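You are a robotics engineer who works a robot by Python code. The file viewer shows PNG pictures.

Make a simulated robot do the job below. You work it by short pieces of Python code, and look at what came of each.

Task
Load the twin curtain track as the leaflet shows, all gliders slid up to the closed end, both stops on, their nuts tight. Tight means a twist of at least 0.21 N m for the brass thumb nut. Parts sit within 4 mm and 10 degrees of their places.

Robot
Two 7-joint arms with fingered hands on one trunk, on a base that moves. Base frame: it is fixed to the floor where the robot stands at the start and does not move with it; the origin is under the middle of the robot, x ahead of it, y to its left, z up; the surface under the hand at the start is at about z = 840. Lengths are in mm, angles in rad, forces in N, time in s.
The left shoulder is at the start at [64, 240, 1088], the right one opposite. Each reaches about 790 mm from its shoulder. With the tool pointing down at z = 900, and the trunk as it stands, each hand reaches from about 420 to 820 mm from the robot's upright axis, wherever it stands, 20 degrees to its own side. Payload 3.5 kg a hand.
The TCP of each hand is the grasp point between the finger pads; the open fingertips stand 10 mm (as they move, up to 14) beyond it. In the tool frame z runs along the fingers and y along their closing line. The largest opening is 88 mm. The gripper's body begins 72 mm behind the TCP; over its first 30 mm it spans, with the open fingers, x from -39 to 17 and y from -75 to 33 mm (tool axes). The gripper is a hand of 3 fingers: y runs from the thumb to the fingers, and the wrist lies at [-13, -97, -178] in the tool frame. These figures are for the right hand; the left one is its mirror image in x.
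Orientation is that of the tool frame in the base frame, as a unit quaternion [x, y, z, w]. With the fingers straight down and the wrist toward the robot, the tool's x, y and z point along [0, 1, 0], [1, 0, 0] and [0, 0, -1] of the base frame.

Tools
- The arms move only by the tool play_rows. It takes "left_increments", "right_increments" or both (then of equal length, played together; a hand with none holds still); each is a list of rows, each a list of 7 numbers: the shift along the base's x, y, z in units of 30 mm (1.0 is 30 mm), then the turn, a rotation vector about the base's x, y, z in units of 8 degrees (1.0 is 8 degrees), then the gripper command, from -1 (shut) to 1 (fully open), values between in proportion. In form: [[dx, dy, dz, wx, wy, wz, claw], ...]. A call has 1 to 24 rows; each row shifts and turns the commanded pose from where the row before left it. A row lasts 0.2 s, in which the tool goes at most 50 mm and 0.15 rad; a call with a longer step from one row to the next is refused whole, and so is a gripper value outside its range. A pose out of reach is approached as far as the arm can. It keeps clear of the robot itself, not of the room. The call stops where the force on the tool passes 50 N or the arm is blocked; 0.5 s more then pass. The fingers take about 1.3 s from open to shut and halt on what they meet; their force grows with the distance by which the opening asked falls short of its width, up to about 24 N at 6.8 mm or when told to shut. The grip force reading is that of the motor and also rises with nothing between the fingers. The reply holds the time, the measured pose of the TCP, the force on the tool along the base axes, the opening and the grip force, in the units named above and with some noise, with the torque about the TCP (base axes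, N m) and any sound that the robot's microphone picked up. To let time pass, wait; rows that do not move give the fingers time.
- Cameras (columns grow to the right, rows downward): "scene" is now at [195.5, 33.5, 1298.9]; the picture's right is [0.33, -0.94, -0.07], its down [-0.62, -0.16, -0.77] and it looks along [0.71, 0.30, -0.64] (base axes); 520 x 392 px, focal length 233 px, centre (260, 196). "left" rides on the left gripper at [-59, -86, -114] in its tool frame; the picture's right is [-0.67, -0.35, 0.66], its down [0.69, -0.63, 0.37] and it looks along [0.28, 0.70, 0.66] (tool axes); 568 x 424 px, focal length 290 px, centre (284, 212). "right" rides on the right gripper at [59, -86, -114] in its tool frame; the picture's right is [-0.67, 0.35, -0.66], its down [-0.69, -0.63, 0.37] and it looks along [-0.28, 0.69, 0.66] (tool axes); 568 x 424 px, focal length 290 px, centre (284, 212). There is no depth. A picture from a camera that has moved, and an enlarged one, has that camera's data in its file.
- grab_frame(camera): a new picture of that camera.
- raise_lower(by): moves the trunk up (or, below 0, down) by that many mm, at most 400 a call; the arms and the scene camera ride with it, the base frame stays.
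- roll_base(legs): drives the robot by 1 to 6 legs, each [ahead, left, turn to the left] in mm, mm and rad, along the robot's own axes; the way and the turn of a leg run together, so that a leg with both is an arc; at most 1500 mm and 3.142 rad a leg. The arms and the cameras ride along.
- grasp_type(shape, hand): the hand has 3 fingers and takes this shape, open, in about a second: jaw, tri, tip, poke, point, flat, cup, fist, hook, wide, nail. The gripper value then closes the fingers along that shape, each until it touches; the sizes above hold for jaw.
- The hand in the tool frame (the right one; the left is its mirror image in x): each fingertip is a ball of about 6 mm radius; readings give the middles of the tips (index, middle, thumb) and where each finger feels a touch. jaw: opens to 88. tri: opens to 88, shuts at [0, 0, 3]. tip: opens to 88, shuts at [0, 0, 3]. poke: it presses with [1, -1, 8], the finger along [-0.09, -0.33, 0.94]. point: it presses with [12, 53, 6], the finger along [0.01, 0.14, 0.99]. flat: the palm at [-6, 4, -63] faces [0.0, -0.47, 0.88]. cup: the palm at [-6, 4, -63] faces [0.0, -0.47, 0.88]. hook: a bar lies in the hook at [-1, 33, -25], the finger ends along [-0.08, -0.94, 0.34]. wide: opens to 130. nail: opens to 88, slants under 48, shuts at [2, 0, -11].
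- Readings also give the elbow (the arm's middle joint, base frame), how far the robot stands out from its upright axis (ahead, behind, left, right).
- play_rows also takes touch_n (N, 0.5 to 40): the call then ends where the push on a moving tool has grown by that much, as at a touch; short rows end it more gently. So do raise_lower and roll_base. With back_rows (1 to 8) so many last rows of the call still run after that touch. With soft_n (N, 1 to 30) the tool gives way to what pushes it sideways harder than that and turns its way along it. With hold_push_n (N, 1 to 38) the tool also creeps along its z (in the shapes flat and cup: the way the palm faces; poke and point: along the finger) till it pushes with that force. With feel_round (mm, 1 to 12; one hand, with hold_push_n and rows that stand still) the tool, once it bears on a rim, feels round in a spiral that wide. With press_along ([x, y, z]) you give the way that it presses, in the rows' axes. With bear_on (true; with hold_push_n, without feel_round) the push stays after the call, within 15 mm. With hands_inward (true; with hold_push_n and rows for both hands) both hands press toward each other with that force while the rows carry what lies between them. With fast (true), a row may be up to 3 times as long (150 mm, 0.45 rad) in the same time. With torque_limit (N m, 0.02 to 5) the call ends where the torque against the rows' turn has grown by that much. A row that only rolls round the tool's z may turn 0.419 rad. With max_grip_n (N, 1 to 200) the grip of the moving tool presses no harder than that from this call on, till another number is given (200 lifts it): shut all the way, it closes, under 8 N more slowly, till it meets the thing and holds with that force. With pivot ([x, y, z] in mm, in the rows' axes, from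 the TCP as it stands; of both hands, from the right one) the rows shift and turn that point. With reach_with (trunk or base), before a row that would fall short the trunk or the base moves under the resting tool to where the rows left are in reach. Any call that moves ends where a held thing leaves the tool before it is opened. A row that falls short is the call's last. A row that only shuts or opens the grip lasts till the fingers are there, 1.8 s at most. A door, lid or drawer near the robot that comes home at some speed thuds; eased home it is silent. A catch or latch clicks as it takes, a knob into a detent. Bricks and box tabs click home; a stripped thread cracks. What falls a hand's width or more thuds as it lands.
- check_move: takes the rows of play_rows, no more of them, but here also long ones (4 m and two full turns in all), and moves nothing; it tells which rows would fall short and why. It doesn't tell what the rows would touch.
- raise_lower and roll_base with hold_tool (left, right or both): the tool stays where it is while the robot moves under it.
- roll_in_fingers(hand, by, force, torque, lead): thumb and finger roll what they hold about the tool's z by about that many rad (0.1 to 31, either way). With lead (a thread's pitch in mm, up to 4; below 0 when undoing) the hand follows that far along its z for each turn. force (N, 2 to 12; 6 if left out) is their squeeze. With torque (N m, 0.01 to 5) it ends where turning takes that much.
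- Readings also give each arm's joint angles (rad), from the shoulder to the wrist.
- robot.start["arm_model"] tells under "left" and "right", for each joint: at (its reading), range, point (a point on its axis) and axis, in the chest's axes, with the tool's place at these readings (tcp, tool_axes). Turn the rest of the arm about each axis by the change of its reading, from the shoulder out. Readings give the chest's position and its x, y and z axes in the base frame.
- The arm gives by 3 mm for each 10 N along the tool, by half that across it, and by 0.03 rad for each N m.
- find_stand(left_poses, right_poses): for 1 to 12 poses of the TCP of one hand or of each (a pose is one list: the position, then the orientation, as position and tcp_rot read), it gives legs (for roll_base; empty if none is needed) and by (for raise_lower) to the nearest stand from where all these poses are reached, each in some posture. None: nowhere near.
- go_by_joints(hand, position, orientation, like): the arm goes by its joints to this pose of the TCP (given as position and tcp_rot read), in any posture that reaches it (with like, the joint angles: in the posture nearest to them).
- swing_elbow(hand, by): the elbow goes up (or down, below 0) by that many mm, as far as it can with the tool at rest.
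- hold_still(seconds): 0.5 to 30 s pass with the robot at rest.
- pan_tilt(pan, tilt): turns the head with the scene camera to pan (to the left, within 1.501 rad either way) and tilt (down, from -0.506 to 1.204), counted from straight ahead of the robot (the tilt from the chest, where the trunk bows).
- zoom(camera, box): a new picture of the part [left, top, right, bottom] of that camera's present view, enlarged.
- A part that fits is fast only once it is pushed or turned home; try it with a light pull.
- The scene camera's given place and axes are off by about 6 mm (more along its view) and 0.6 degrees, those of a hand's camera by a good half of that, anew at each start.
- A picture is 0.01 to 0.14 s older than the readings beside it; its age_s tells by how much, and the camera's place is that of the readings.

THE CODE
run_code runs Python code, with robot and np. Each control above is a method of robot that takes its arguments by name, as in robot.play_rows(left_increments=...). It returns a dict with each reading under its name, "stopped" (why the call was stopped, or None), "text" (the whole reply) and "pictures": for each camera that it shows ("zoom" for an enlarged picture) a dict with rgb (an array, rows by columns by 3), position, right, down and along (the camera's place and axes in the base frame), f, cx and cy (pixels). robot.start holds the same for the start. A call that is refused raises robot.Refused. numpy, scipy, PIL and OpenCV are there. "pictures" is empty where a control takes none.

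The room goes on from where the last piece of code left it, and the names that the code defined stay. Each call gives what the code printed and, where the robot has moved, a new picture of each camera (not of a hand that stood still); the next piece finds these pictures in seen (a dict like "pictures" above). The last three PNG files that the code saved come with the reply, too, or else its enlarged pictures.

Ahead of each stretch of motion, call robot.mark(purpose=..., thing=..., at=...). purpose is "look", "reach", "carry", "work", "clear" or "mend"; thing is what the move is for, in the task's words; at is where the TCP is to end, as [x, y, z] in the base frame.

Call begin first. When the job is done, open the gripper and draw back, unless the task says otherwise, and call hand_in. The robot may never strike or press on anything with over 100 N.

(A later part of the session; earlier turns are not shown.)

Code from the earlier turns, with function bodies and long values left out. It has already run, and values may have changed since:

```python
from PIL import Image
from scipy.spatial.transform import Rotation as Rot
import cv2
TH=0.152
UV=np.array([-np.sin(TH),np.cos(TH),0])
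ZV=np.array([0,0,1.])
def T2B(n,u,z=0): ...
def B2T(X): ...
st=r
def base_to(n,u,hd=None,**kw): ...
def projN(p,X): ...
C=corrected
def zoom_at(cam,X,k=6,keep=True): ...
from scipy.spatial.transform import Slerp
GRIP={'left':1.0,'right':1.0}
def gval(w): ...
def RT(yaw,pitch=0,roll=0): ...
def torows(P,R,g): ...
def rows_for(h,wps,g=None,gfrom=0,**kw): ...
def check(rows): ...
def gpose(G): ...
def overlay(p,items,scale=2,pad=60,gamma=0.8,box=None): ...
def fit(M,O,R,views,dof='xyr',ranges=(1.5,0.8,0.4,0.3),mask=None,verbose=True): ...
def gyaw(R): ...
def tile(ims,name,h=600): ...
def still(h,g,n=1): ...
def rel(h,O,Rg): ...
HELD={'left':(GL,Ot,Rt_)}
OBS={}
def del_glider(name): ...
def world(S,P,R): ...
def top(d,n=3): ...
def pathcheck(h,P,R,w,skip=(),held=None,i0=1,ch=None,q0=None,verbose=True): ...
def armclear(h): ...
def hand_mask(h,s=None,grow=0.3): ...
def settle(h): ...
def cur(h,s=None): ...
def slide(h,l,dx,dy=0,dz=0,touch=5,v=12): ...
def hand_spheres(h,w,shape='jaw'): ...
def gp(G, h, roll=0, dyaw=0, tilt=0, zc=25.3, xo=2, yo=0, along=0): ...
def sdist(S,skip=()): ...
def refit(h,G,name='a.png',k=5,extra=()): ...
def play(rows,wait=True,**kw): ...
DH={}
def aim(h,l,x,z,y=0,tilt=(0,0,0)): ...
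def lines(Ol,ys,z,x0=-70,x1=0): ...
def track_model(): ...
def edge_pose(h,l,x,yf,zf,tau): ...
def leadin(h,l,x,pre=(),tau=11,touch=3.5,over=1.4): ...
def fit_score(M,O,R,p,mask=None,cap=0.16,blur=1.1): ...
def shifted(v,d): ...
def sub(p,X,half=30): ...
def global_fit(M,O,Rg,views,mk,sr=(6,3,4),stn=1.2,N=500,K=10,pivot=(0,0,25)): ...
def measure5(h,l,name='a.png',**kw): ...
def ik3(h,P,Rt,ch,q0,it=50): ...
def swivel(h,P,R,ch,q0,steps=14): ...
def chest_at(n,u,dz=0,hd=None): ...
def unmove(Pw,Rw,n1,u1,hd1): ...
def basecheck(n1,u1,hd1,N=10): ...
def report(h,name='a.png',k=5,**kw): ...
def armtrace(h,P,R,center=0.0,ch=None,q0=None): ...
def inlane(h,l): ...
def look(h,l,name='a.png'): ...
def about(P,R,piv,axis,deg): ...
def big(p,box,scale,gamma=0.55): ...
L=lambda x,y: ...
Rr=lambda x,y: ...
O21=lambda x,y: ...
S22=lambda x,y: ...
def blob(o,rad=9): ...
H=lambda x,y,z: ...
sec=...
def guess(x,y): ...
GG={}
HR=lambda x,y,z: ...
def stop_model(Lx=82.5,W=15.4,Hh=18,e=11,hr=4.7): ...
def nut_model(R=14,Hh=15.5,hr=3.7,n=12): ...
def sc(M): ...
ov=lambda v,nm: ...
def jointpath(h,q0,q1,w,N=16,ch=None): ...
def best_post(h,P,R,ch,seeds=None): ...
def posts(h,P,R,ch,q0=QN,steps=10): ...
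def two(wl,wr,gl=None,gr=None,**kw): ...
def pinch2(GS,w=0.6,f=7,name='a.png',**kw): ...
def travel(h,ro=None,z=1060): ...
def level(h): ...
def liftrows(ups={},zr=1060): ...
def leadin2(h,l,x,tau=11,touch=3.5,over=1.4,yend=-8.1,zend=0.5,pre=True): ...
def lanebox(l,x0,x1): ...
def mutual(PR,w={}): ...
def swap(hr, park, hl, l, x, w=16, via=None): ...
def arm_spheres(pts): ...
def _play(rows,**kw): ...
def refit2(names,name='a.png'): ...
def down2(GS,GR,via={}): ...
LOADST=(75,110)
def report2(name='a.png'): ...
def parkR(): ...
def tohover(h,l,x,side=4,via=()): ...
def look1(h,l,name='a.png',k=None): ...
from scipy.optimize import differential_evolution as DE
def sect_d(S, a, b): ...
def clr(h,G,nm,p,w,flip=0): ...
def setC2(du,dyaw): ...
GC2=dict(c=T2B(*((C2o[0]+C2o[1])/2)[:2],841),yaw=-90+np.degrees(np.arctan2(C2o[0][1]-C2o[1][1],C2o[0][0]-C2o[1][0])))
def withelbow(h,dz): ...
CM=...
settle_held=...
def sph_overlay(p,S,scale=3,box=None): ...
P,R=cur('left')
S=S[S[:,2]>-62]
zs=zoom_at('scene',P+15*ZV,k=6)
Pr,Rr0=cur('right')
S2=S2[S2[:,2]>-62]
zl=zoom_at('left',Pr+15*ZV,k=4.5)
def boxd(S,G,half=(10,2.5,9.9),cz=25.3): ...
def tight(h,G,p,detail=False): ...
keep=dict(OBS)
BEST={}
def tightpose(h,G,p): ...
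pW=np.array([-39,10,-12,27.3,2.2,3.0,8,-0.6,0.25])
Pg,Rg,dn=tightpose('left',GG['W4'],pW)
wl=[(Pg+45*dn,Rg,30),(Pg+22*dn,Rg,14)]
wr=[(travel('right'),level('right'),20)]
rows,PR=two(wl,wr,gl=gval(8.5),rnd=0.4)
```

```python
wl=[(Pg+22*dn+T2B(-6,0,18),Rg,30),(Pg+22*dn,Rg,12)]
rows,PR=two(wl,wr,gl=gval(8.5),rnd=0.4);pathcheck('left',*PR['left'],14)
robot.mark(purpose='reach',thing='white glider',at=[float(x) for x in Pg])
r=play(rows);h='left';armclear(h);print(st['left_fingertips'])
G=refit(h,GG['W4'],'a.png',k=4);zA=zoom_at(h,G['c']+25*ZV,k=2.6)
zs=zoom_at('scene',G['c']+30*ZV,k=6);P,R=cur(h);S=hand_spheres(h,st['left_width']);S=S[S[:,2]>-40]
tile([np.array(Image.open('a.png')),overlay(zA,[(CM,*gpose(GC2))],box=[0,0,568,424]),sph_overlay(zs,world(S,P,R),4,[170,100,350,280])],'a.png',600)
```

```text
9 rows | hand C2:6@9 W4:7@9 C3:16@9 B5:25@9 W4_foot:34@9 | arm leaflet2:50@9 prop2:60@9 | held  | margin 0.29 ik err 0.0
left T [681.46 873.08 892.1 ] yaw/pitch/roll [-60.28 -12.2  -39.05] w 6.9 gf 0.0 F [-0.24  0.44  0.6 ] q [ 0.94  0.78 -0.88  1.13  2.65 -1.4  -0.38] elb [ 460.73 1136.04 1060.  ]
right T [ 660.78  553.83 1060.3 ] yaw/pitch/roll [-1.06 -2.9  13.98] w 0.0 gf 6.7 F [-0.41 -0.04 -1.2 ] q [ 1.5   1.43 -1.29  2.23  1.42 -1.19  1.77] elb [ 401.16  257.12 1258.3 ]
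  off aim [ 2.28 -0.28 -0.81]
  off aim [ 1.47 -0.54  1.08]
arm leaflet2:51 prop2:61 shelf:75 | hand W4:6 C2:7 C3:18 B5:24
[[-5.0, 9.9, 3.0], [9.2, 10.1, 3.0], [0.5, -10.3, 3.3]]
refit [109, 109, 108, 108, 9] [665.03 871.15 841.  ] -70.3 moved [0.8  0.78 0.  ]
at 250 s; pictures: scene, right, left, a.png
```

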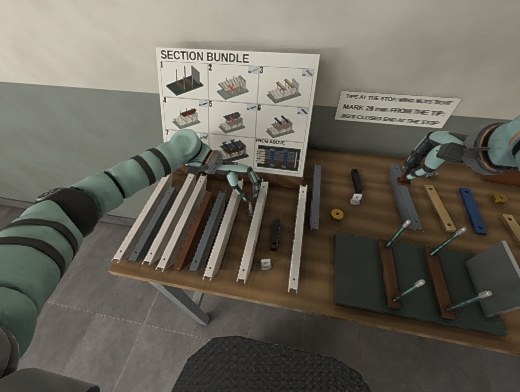

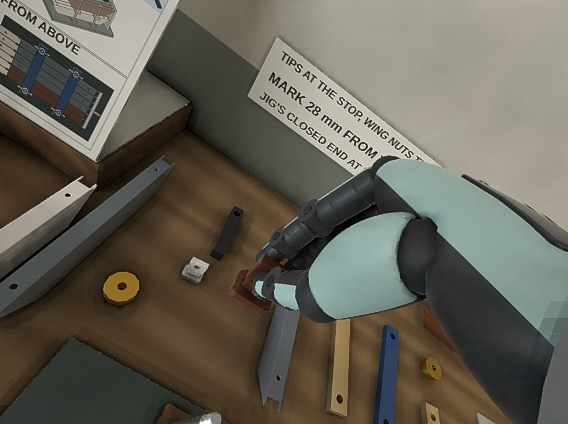

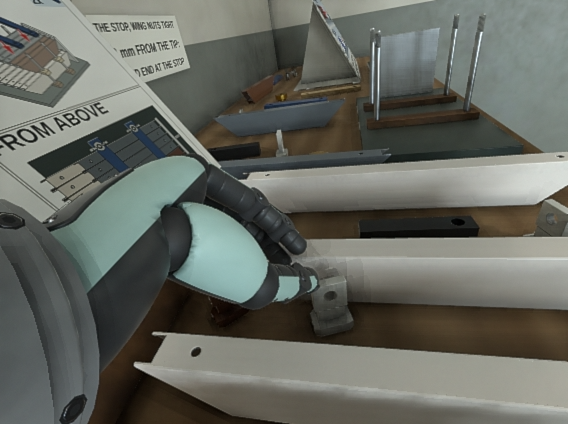

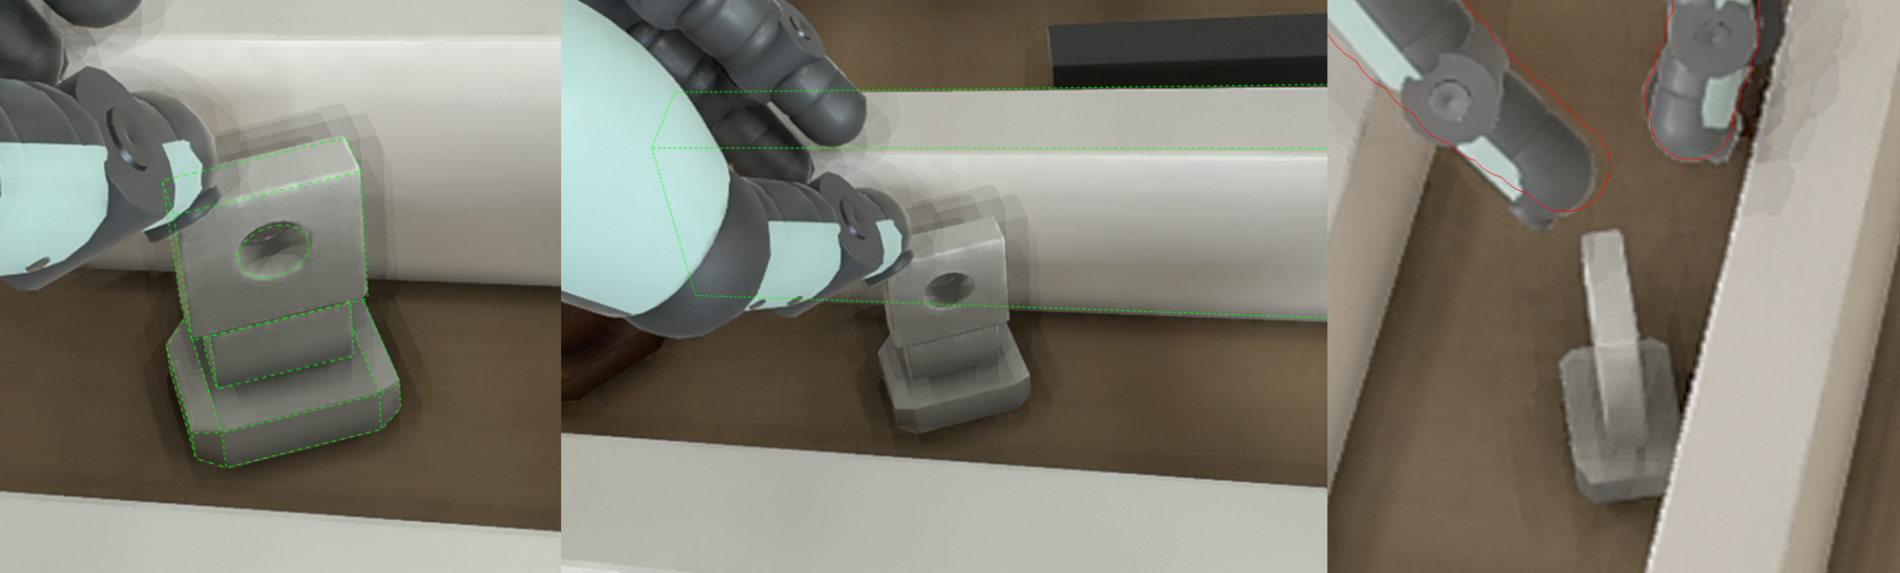

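```python
Pg,Rg,dn=tightpose(h,G,pW)
rows,P,R=rows_for(h,[(Pg+14*dn,Rg,6),(Pg,Rg,5)],rnd=0)
r=play({h:rows},touch_n=2.5)
def gapview(h,G,name='a.png'):
    zs=zoom_at('scene',G['c']+25*ZV,k=6);zA=zoom_at(h,G['c']+20*ZV,k=4)
    tile([big(zs,[190,120,330,270],5,0.7),overlay(zA,[(G['M'],*gpose(G))],box=[0,0,568,424])],name,700)
    Ot,Rt_=rel(h,*gpose(G));print('tips in part',((np.array(st[h+'_fingertips'])-Ot)@Rt_).round(1).tolist(),st.get(h+'_touch'))
gapview(h,G)
```

```text
left T [665.57 877.03 871.4 ] yaw/pitch/roll [-60.34 -11.72 -38.99] w 10.1 gf 0.0 F [ 0.26  2.39 -0.9 ] q [ 0.87  0.78 -0.84  1.18  2.58 -1.38 -0.38] elb [ 446.57 1141.34 1044.1 ]
  off aim [-0.11  2.23 -0.4 ]
tips in part [[1.4, 5.3, 32.7], [-10.2, 4.6, 23.9], [0.6, -15.9, 26.0]] [None, [9.2, 32.0, -8.8], None]
at 252 s; pictures: scene, left, a.png
```

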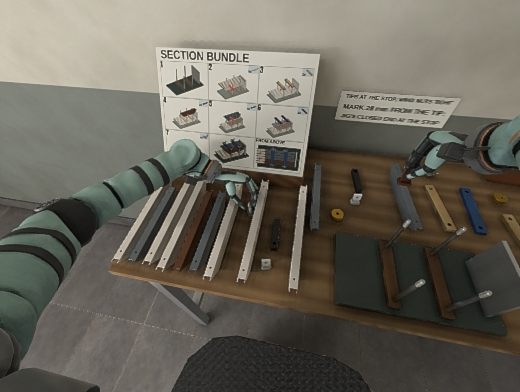

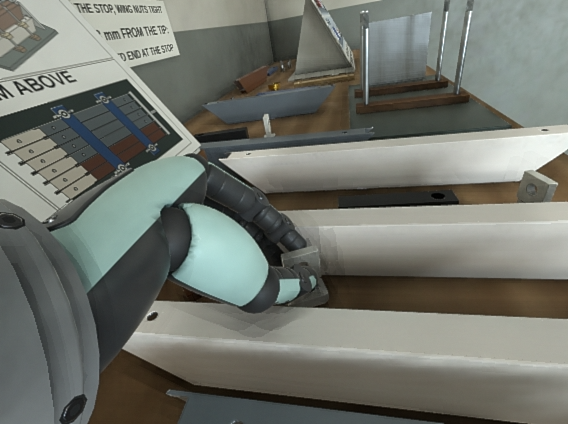

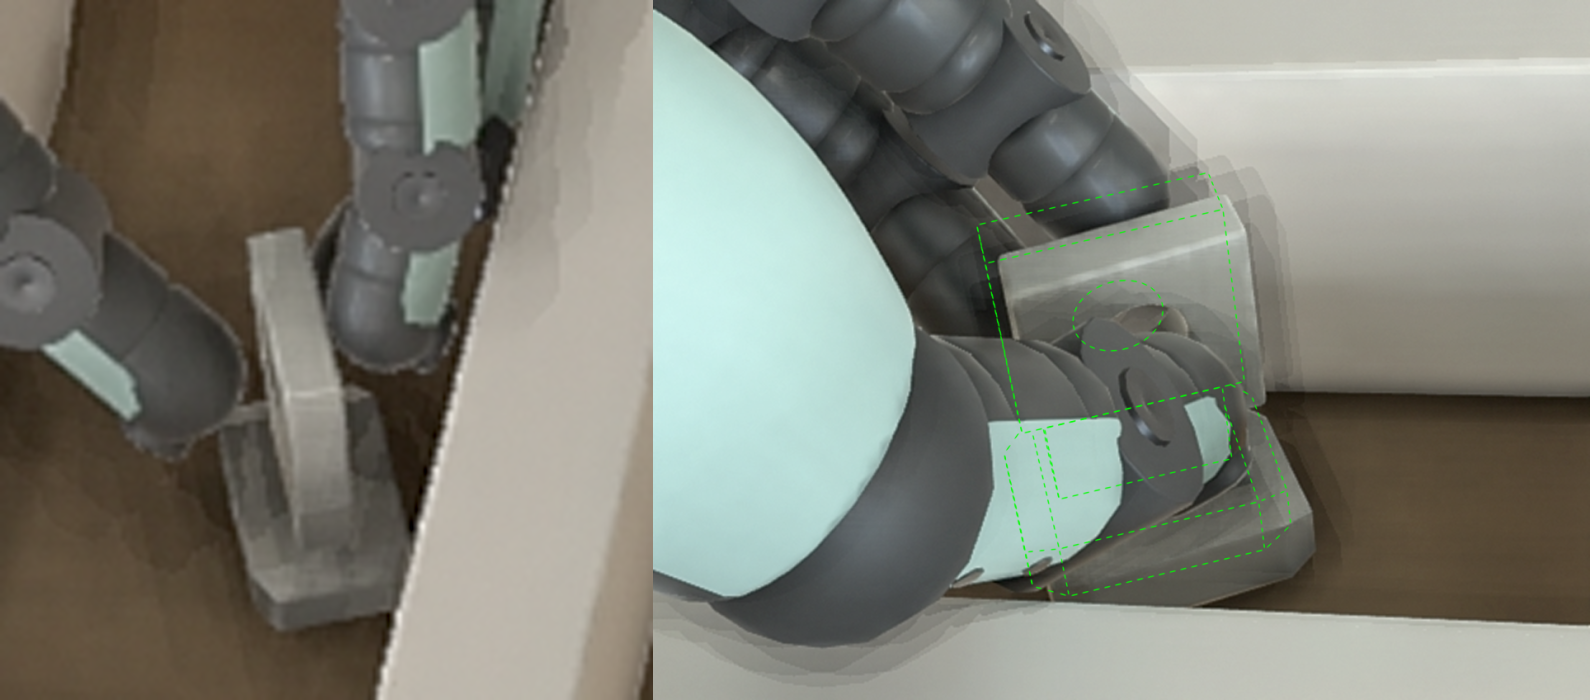

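```python
def refit_both(h,G,name='a.png',dof='xyr'):
    cen=G['c']+18*ZV;zA=zoom_at(h,cen,k=4);zs=zoom_at('scene',cen,k=6);mk=hand_mask(h);best=[]
    for d in[(0,0),(-1.5,0),(-1.5,1.5),(0,1.5),(-3,1),(1.5,0),(0,-1.5)]:
        for dyw in(0,5,-5):
            O,R=fit(G['M'],G['c']+T2B(*d),gpose(dict(G,yaw=G['yaw']+dyw))[1],[zA],dof=dof,mask=mk,verbose=False);best.append((fit_score(G['M'],O,R,zA,mk),O,R))
    best.sort(key=lambda a:-a[0]);_,O,R=best[0];print([round(b[0]) for b in best[:6]],B2T(O-G['c']),gyaw(R))
    O2,R2=fit(G['M'],O,R,[zs],mask=mk,verbose=False);print('scene says',B2T(O2-G['c']),gyaw(R2))
    tile([overlay(zs,[(G['M'],O,R)],scale=5,box=[190,120,330,270]),overlay(zA,[(G['M'],O,R)],box=[0,0,568,424])],name,700)
    Ot,Rt_=rel(h,O,R);print('tips in part',((np.array(st[h+'_fingertips'])-Ot)@Rt_).round(1).tolist())
    return dict(G,c=O,yaw=gyaw(R))
G2=refit_both(h,G)
```

```text
[51, 51, 51, 51, 51, 51] [-2.25  3.2   0.  ] -66.73889943400083
scene says [-2.89  2.1   0.  ] -65.98391622305142
tips in part [[0.9, 9.1, 32.7], [-10.7, 9.1, 23.9], [-1.1, -12.1, 26.0]]
at 252 s; pictures: a.png
```

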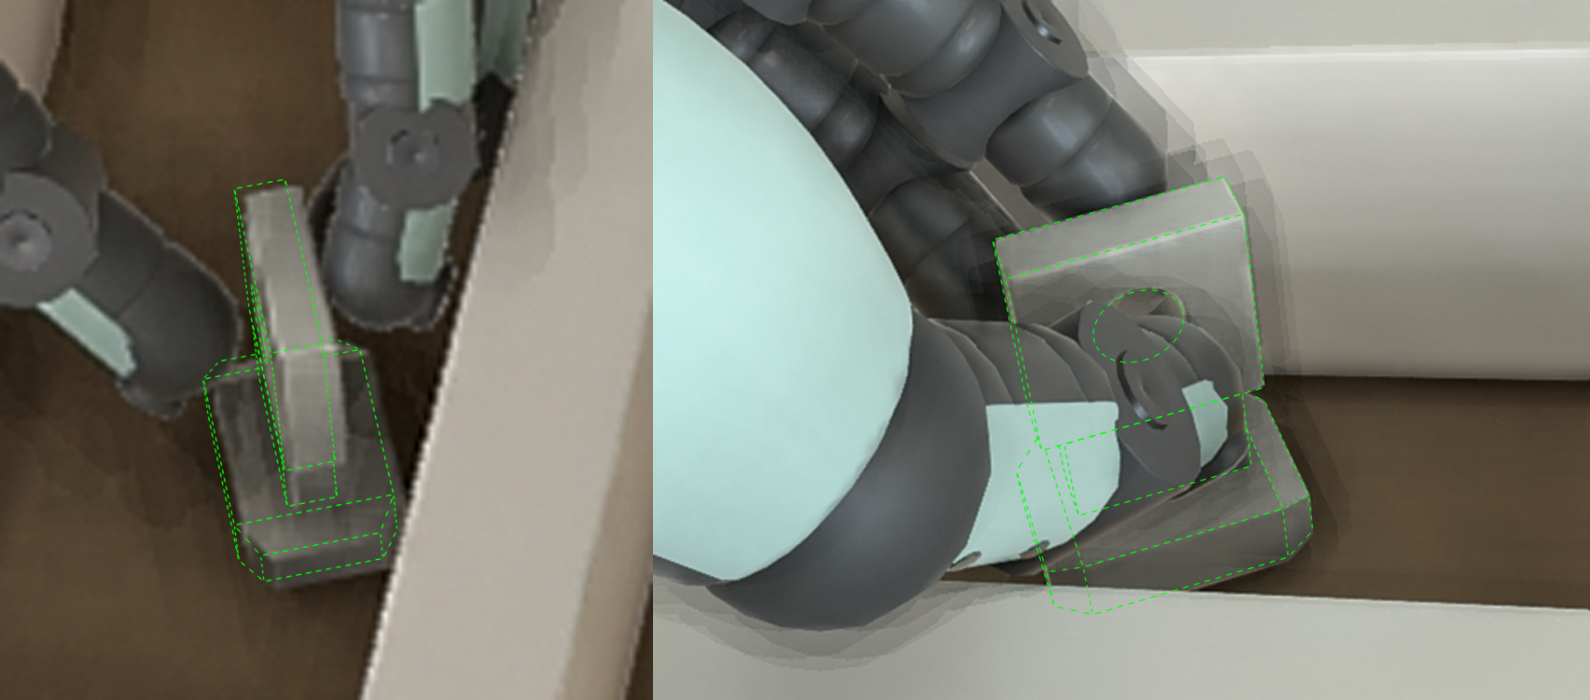

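```python
P0,R0=cur(h);P1=P0+T2B(-4.6,0.6,-0.8)
r=play({h:torows(np.array([P0,P1]),Rot.from_matrix([R0,R0]),GRIP[h])},touch_n=3)
pre=rel(h,*gpose(G2));print('tips',((np.array(st[h+'_fingertips'])-pre[0])@pre[1]).round(1).tolist())
if np.linalg.norm(cur(h)[0]-P1)<2.2:
    r=play({h:still(h,gval(0.6))},max_grip_n=7);print(st['left_fingertips'],st.get('left_touch'))
    settle_held(h,G2,pre)
    zs=zoom_at('scene',G2['c']+25*ZV,k=6);tile([np.array(Image.open('a.png')),big(zs,[190,120,330,270],5,0.7)],'a.png',650)
```

```text
left T [661.11 877.62 871.  ] yaw/pitch/roll [-60.34 -11.72 -38.99] w 10.0 gf 0.1 F [0.27 0.46 1.1 ] q [ 0.85  0.79 -0.84  1.21  2.58 -1.37 -0.38] elb [ 440.43 1144.2  1044.  ]
  off aim [ 0.55 -0.45  0.99]
tips [[4.5, 7.3, 32.9], [-6.6, 7.7, 24.3], [2.5, -11.2, 27.4]]
left T [660.75 877.27 870.6 ] yaw/pitch/roll [-60.38 -11.66 -38.85] w 0.4 gf 6.8 F [-0.57 -0.42  0.2 ] q [ 0.85  0.79 -0.84  1.21  2.58 -1.37 -0.38] elb [ 442.92 1144.63 1043.6 ]
  off aim [-0.28 -0.32 -0.35]
[[-5.7, 7.0, 2.8], [9.9, 6.3, 2.9], [0.5, -7.5, 2.6]] [[-5.8, 3.1, 3.4], [8.9, 1.9, 2.6], [-1.3, -2.8, 2.8]]
scores [42, 41, 41, 41, 39, 25, 24]
tips in part frame [[5.5, 7.0, 30.9], [-6.3, 7.7, 20.7], [0.2, -6.9, 25.6]] normal in tool [0.09 0.99 0.06]
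at 254 s; pictures: scene, left, a.png
```

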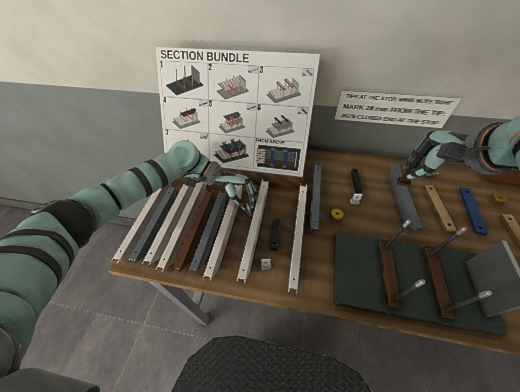

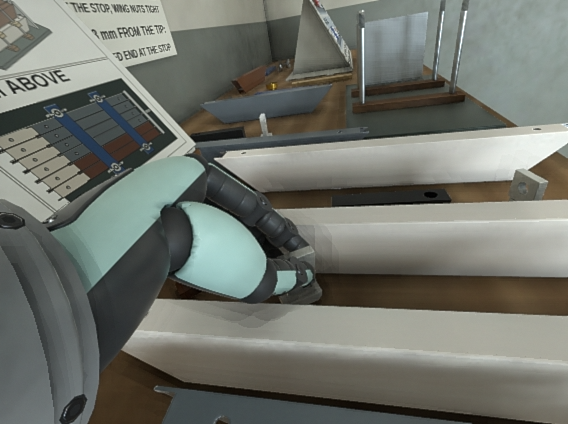

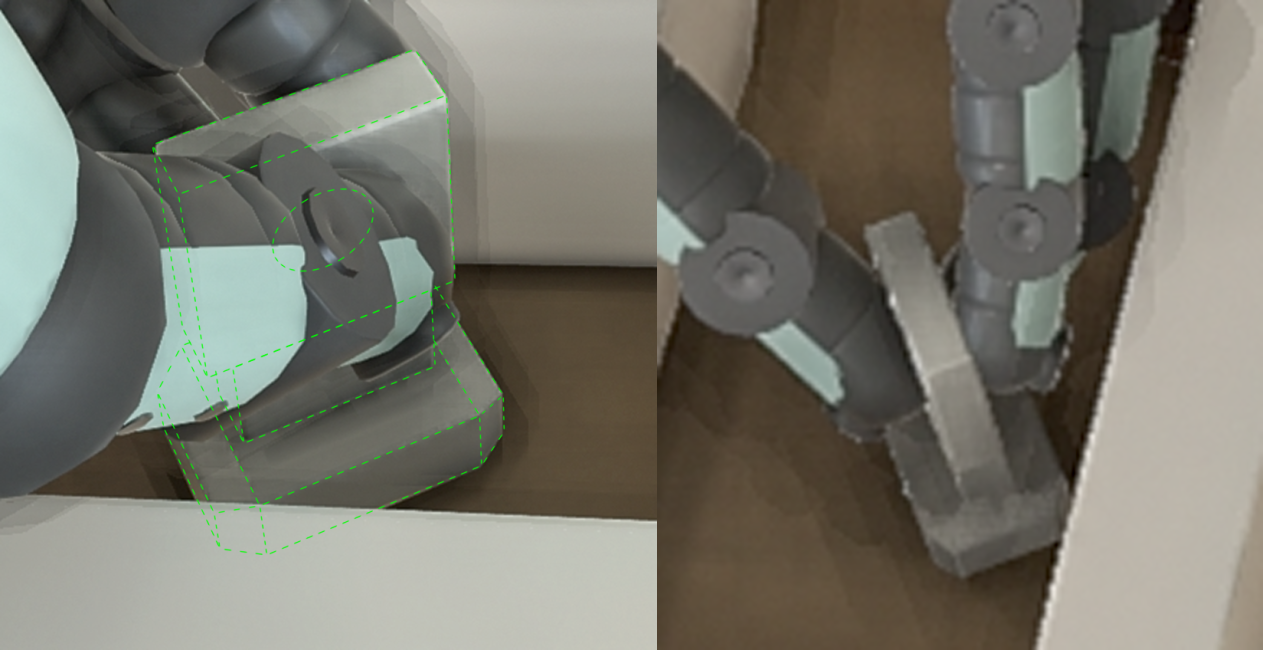

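```python
del_glider('W4')
def lift1(hh,up):
    P0,R0=cur(hh);W=[(P0+up,R0,18),(P0+up+0.25*(travel(hh)-P0)*[1,1,0]+100*ZV,Slerp([0,1],Rot.from_matrix([R0,level(hh)]))(0.4).as_matrix()),(travel(hh),level(hh))]
    rows,P,R=rows_for(hh,W);pathcheck(hh,P,R,1,held=HELD[hh]);txt=check({hh:rows});print(txt[:100]);return rows,'every row' in txt
rows,ok=lift1(h,T2B(0,5,52))
if ok:
    robot.mark(purpose='carry',thing='white glider and brown glider',at=[float(x) for x in T2B(564,-155,882)])
    r=play({h:rows});report2();basecheck(*LOADST,TH);print(st['stands out'])
```

```text
12 rows | hand C3:4@1 C2:7@1 table:22@1 B5:29@1 G4:31@1 | arm leaflet2:56@1 leftsects:58@1 | held table:4@1 C2:9@1 C3:22@3 | margin 0.3 ik err 0.0
every row is in reach
left fingertips at the last pose, as now bent (base frame): [[527.0, 1020.0, 1
left T [ 669.75  934.06 1060.1 ] yaw/pitch/roll [ -1.2   -5.91 -40.03] w 0.9 gf 7.1 F [-0.11 -0.08 -1.  ] q [ 1.02  1.53 -0.95  2.14  1.4  -0.56  1.41] elb [ 354.09 1257.48 1212.8 ]
  off aim [ 0.32  0.75 -0.15]
scores [74, 74, 74, 74, 74, 74, 74]
tips in part frame [[5.5, 7.8, 30.6], [-6.4, 7.5, 20.5], [0.1, -5.9, 26.2]] normal in tool [0.08 0.99 0.08]
scores [85, 85, 85, 85, 85, 85, 85]
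tips in part frame [[-5.0, 5.9, 26.7], [9.4, 6.5, 22.9], [-0.7, -6.1, 25.6]] normal in tool [-0.    1.    0.06]
left during base move: post3:53 post1:54 jigplate:70 post0:98
right during base move: post1:55 post3:65 sidewall:69 jigplate:71
[529.0, 257.0, 586.0, 552.0]
at 257 s; pictures: scene, left, a.png
```

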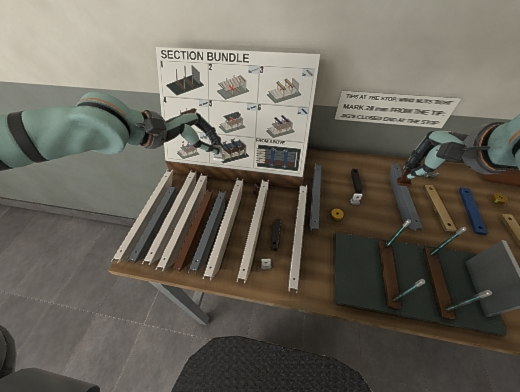

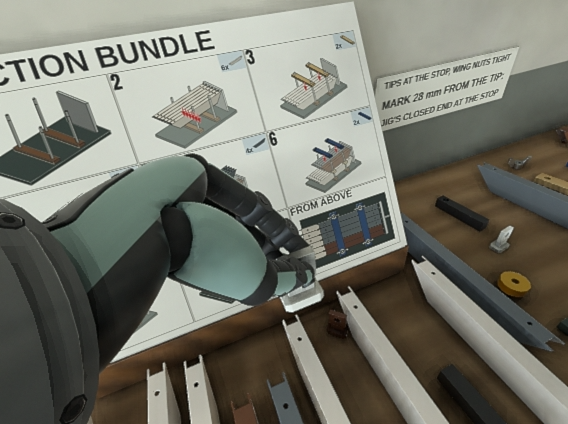

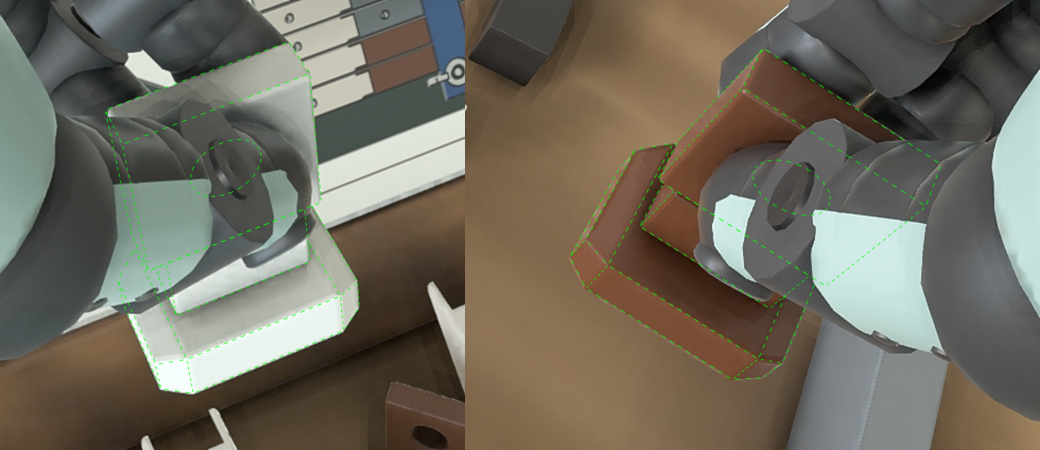

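```python
r=base_to(*LOADST);settle('left');settle('right')
h='right';l='B';XS=-43
rows,P,R=tohover(h,l,XS,side=0)
Pe,Re=aim(h,l,XS,0);print('seated',top(sdist(world(hand_spheres(h,1),Pe,Re)),4))
```

```text
base [ 82.77 105.79] 0.156 out [528.0, 244.0, 585.0, 552.0]
7 rows | hand gB:15@7 studB:16@7 trackB:22@7 leaflet:46@7 table:47@7 | arm sidewall:52@4 studF:148@7 | held trackB:4@7 gB:11@6 studB:17@6 | margin 0.32 ik err 0.0
every row is in reach
right fingertips at the last pose, as now bent (base frame): [[590.0, -57.0, 897.0], [592.0, -71.0, 894.0], [579.0, -64.0, 899.0]]
seated trackB:7 gB:13 studB:14 table:32
at 261 s; pictures: scene, right, left
```

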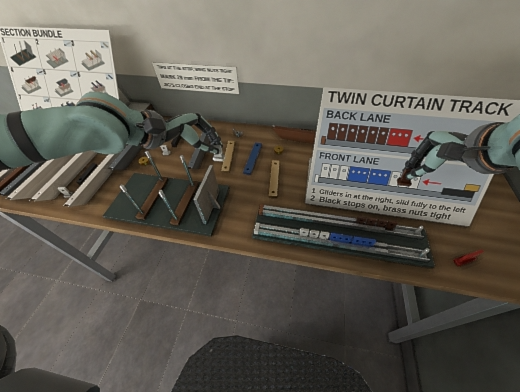

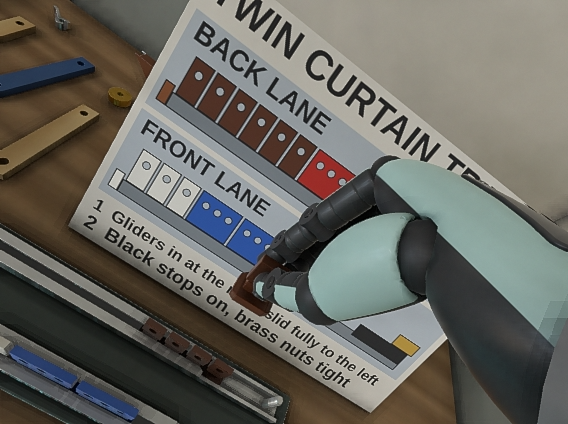

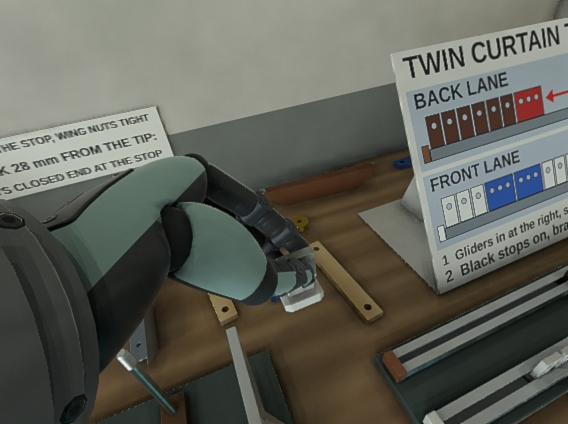

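```python
robot.mark(purpose='carry',thing='brown glider',at=[float(x) for x in Pe])
r=play({h:rows});armclear(h)
measure5(h,l)
```

```text
right T [ 569.23 -150.12  899.5 ] yaw/pitch/roll [-0.25  6.72 15.51] w 0.0 gf 7.4 F [ 0.37 -0.26 -0.2 ] q [ 1.14  1.37 -1.37  1.95  1.26 -0.81  1.42] elb [ 296.09 -391.14 1190.7 ]
  off aim [-0.74  1.59  0.63]
arm sidewall:53 studF:149 studB:162 | hand gB:13 studB:18 trackB:22 table:47
scores [149, 149, 149, 149, 149, 149, 148]
track seen [1.76 1.43 0.69] [ 0.  -0.1  0. ] | part in lane [-42.7    1.96  16.16] [10.08 -1.2   1.61]
at 263 s; pictures: scene, right, a.png
```

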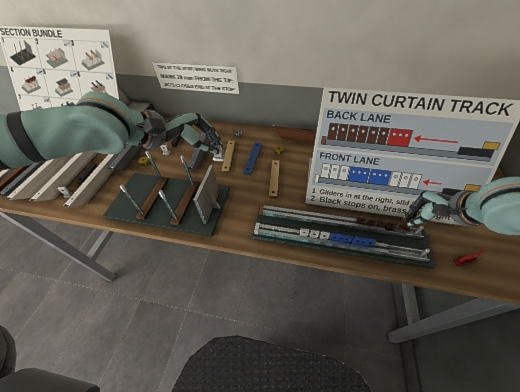

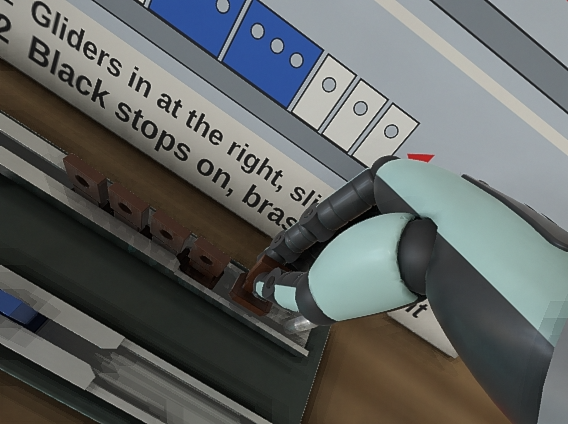

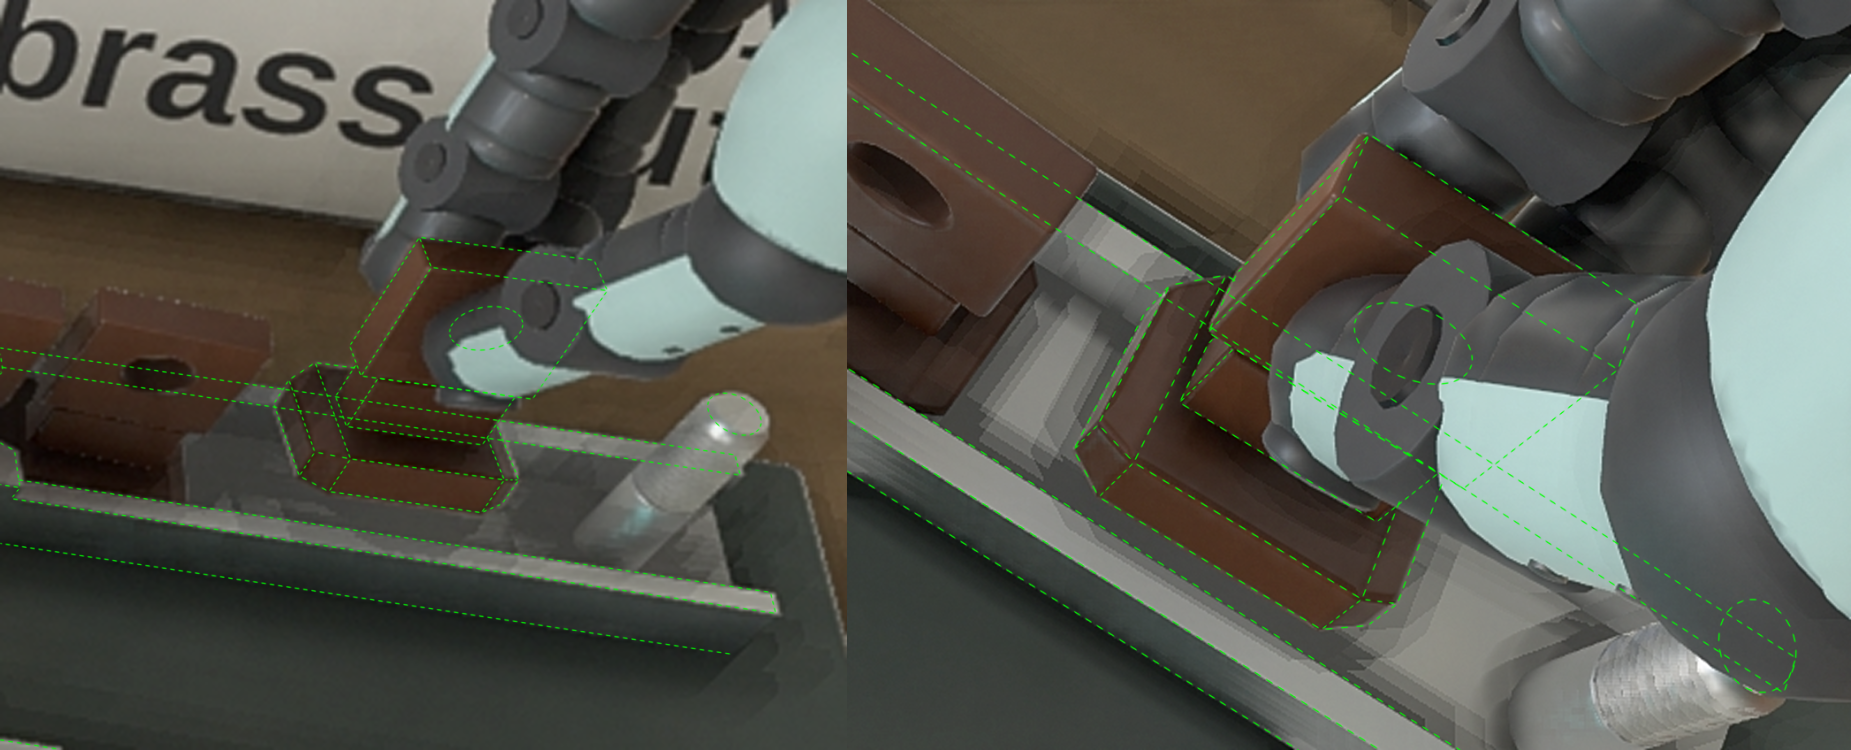

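```python
r=leadin2(h,l,XS);look1(h,l)
```

```text
right T [ 566.68 -150.94  885.2 ] yaw/pitch/roll [-1.96 -3.55 14.36] w 0.0 gf 6.9 F [-0.2  -0.68  0.3 ] q [ 0.99  1.38 -1.31  2.05  0.78 -0.8   1.74] elb [ 279.66 -399.96 1167.1 ]
  off aim [-0.12 -0.75  0.49]
mean F in lane [-0.67  0.36  0.86]
in lane (array([-43.89,   0.01,   0.99]), array([-0.05,  0.29, -0.15])) F [-0.2  -0.68  0.3 ] gf 6.9
at 265 s; pictures: scene, right, a.png
```

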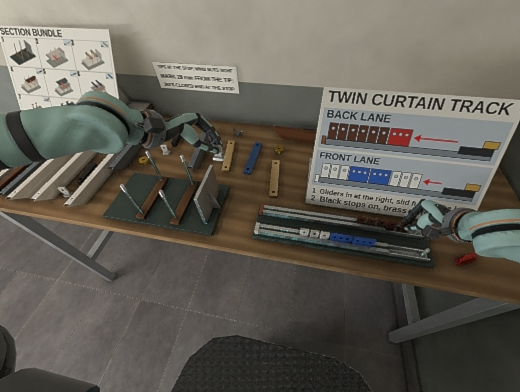

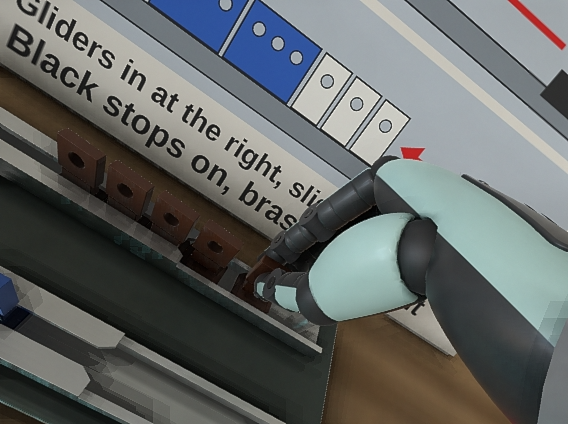

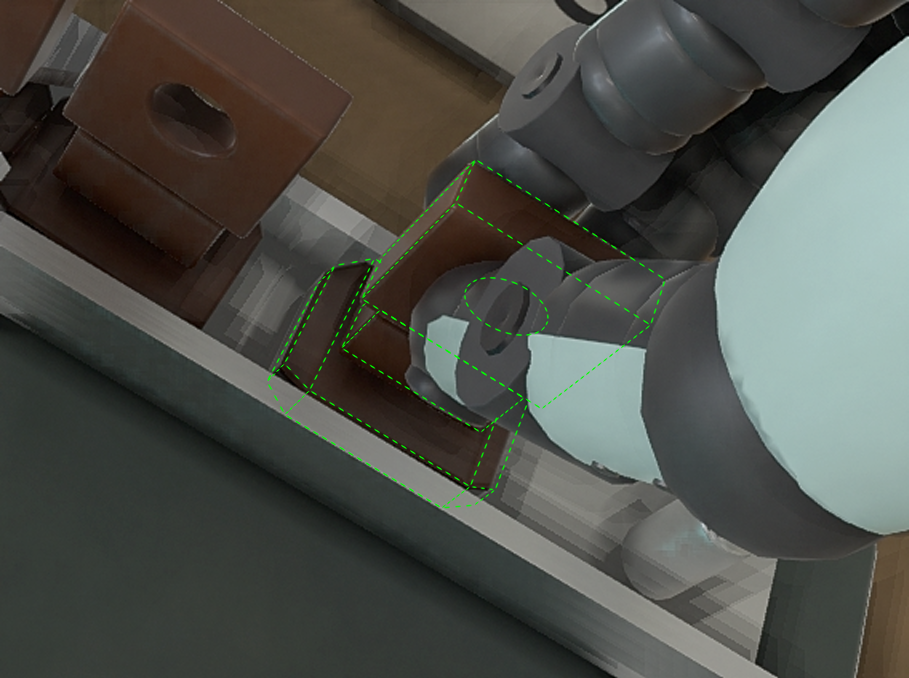

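```python
robot.mark(purpose='work',thing='brown glider',at=[float(x) for x in cur(h)[0]+34*UV])
r=slide(h,l,34,dy=0,dz=0,touch=4);look1(h,l)
lanebox('B',-20,98)
def swap(hr,hl,l,x,w=17,via=None):
    P0,R0=cur(hr);DH[hl]=np.zeros(3);Ph,Rh=edge_pose(hl,l,x,-6.6,14.5,10);park=parkR()
    W={hr:[(P0+32*ZV,R0,16),(P0+T2B(35,-15,130),RT(3,-8,8),45),park],hl:(via or[])+[(Ph+T2B(-3,14,55),Rh,42),(Ph,Rh,16)]}
    rows,PR=two(W['left'],W['right'],**{'g'+hr[0]:gval(w)},rnd=0.5)
    rows={hr:still(hr,gval(w))+rows[hr],hl:still(hl,GRIP[hl])+rows[hl]}
    pathcheck(hr,*PR[hr],w,i0=3);pathcheck(hl,*PR[hl],1,held=HELD[hl]);mutual(PR);print(check(rows)[:300])
    ex=rows_for(hl,W[hl]+[aim(hl,l,x,0)])[0];print('seated:',check({hl:ex})[:200])
    return rows,PR
rows,PR=swap('right','left','F',-30)
```

```text
right T [ 567.15 -116.82  885.8 ] yaw/pitch/roll [-2.09 -3.29 14.3 ] w 0.0 gf 7.3 F [ 0.09 -0.72  0.8 ] q [ 1.    1.29 -1.29  2.07  0.79 -0.93  1.82] elb [ 297.44 -383.66 1154.6 ]
  off aim [ 1.65 -0.64 -0.79]
in lane (array([-10.57,  -1.66,   0.19]), array([-0.1 ,  0.35, -0.1 ])) F [ 0.09 -0.72  0.8 ] gf 7.3
16 rows | hand gB:5@3 trackB:26@3 trackF:41@3 leaflet:48@3 table:51@3 | arm sidewall:55@6 studF:139@3 | held  | margin 0.41 ik err 0.0
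16 rows | hand trackF:19@16 gB:25@16 studF:33@16 trackB:35@16 table:44@16 | arm post0:65@9 jigplate:68@10 | held trackF:4@16 table:29@16 studF:30@16 | margin 0.31 ik err 0.0
between hands [372, 353, 313, 275, 237, 203, 175, 144, 110, 84, 75, 87, 114, 141, 169, 199, 214]
every row is in reach
left fingertips at the last pose, as now bent (base frame): [[531.0, -65.0, 898.0], [528.0, -54.0, 890.0], [517.0, -62.0, 897.0]]
right fingertips at the last pose, as now bent (base frame): [[716.0, -36.0, 1147.0], [721.0, -49.0, 1148.0], [706.0, -43.0, 1146.0]]
seated: every row is in reach
left fingertips at the last pose, as now bent (base frame): [[527.0, -65.0, 884.0], [526.0, -55.0, 875.0], [514.0, -63.0, 880.0]]
at 267 s; pictures: scene, right, a.png
```

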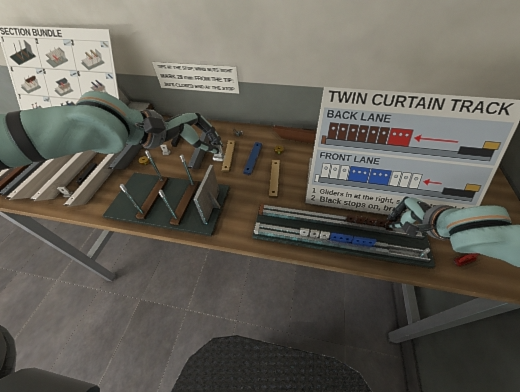

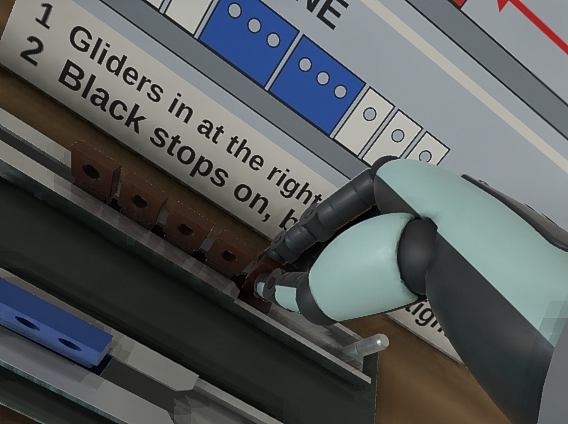

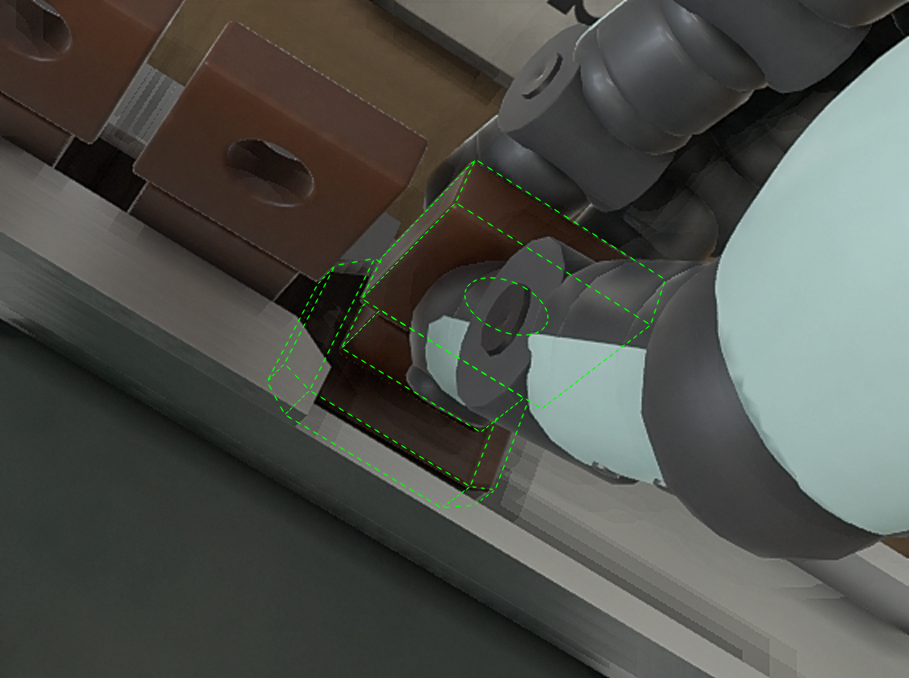

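```python
h='left';l='F';XS=-17
rows,PR=swap('right',h,l,XS)
robot.mark(purpose='carry',thing='white glider',at=[float(x) for x in aim(h,l,XS,0)[0]])
r=play(rows);HELD['right']=None;armclear('right');armclear('left')
measure5(h,l)
```

```text
15 rows | hand gB:6@3 trackB:27@3 trackF:42@3 leaflet:48@3 studB:51@3 | arm sidewall:55@6 studF:140@3 | held  | margin 0.41 ik err 0.0
15 rows | hand trackF:19@15 gB:25@15 trackB:36@15 gF:36@15 table:44@15 | arm post0:64@9 jigplate:68@10 | held trackF:4@15 table:29@15 gF:34@13 | margin 0.31 ik err 0.0
between hands [372, 352, 311, 270, 232, 197, 170, 133, 101, 82, 85, 108, 140, 172, 202, 218]
every row is in reach
left fingertips at the last pose, as now bent (base frame): [[529.0, -52.0, 898.0], [526.0, -41.0, 889.0], [516.0, -49.0, 896.0]]
right fingertips at the last pose, as now bent (base frame): [[716.0, -36.0, 1147.0], [721.0, -49.0, 1148.0], [706.0, -43.0, 1147.0]]
seated: every row is in reach
left fingertips at the last pose, as now bent (base frame): [[525.0, -52.0, 884.0], [523.0, -41.0, 875.0], [512.0, -49.0, 880.0]]
right T [ 698.71 -147.6  1148.9 ] yaw/pitch/roll [  4.99 -11.89   0.29] w 16.9 gf 0.0 F [ 0.11  0.08 -0.9 ] q [ 1.62  1.27 -1.23  1.66  1.55 -1.2   1.14] elb [ 339.27 -344.34 1270.3 ]
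left T [ 509.   -125.92  897.7 ] yaw/pitch/roll [ -0.32   3.54 -38.59] w 0.0 gf 7.2 F [ 0.27 -0.85  0.5 ] q [ 1.19  0.07 -1.27  1.48  0.69 -1.25  2.34] elb [ 392.49  283.74 1045.6 ]
  off aim [ 0.32  0.54 -0.91]
  off aim [ 0.28 -2.04 -1.05]
arm sidewall:96 leaflet_top:235 leaflet:238 | hand leaflet_top:57 leaflet:61 prop:89 wall:234
arm jigplate:85 gF:118 post0:124 | hand trackF:18 gB:25 trackB:35 gF:37
scores [148, 148, 148, 148, 148, 148, 148]
track seen [-0.05  0.27  0.28] [0.   0.01 0.  ] | part in lane [-19.3    0.71  15.27] [ 9.07  0.48 -3.84]
at 272 s; pictures: scene, right, left, a.png
```

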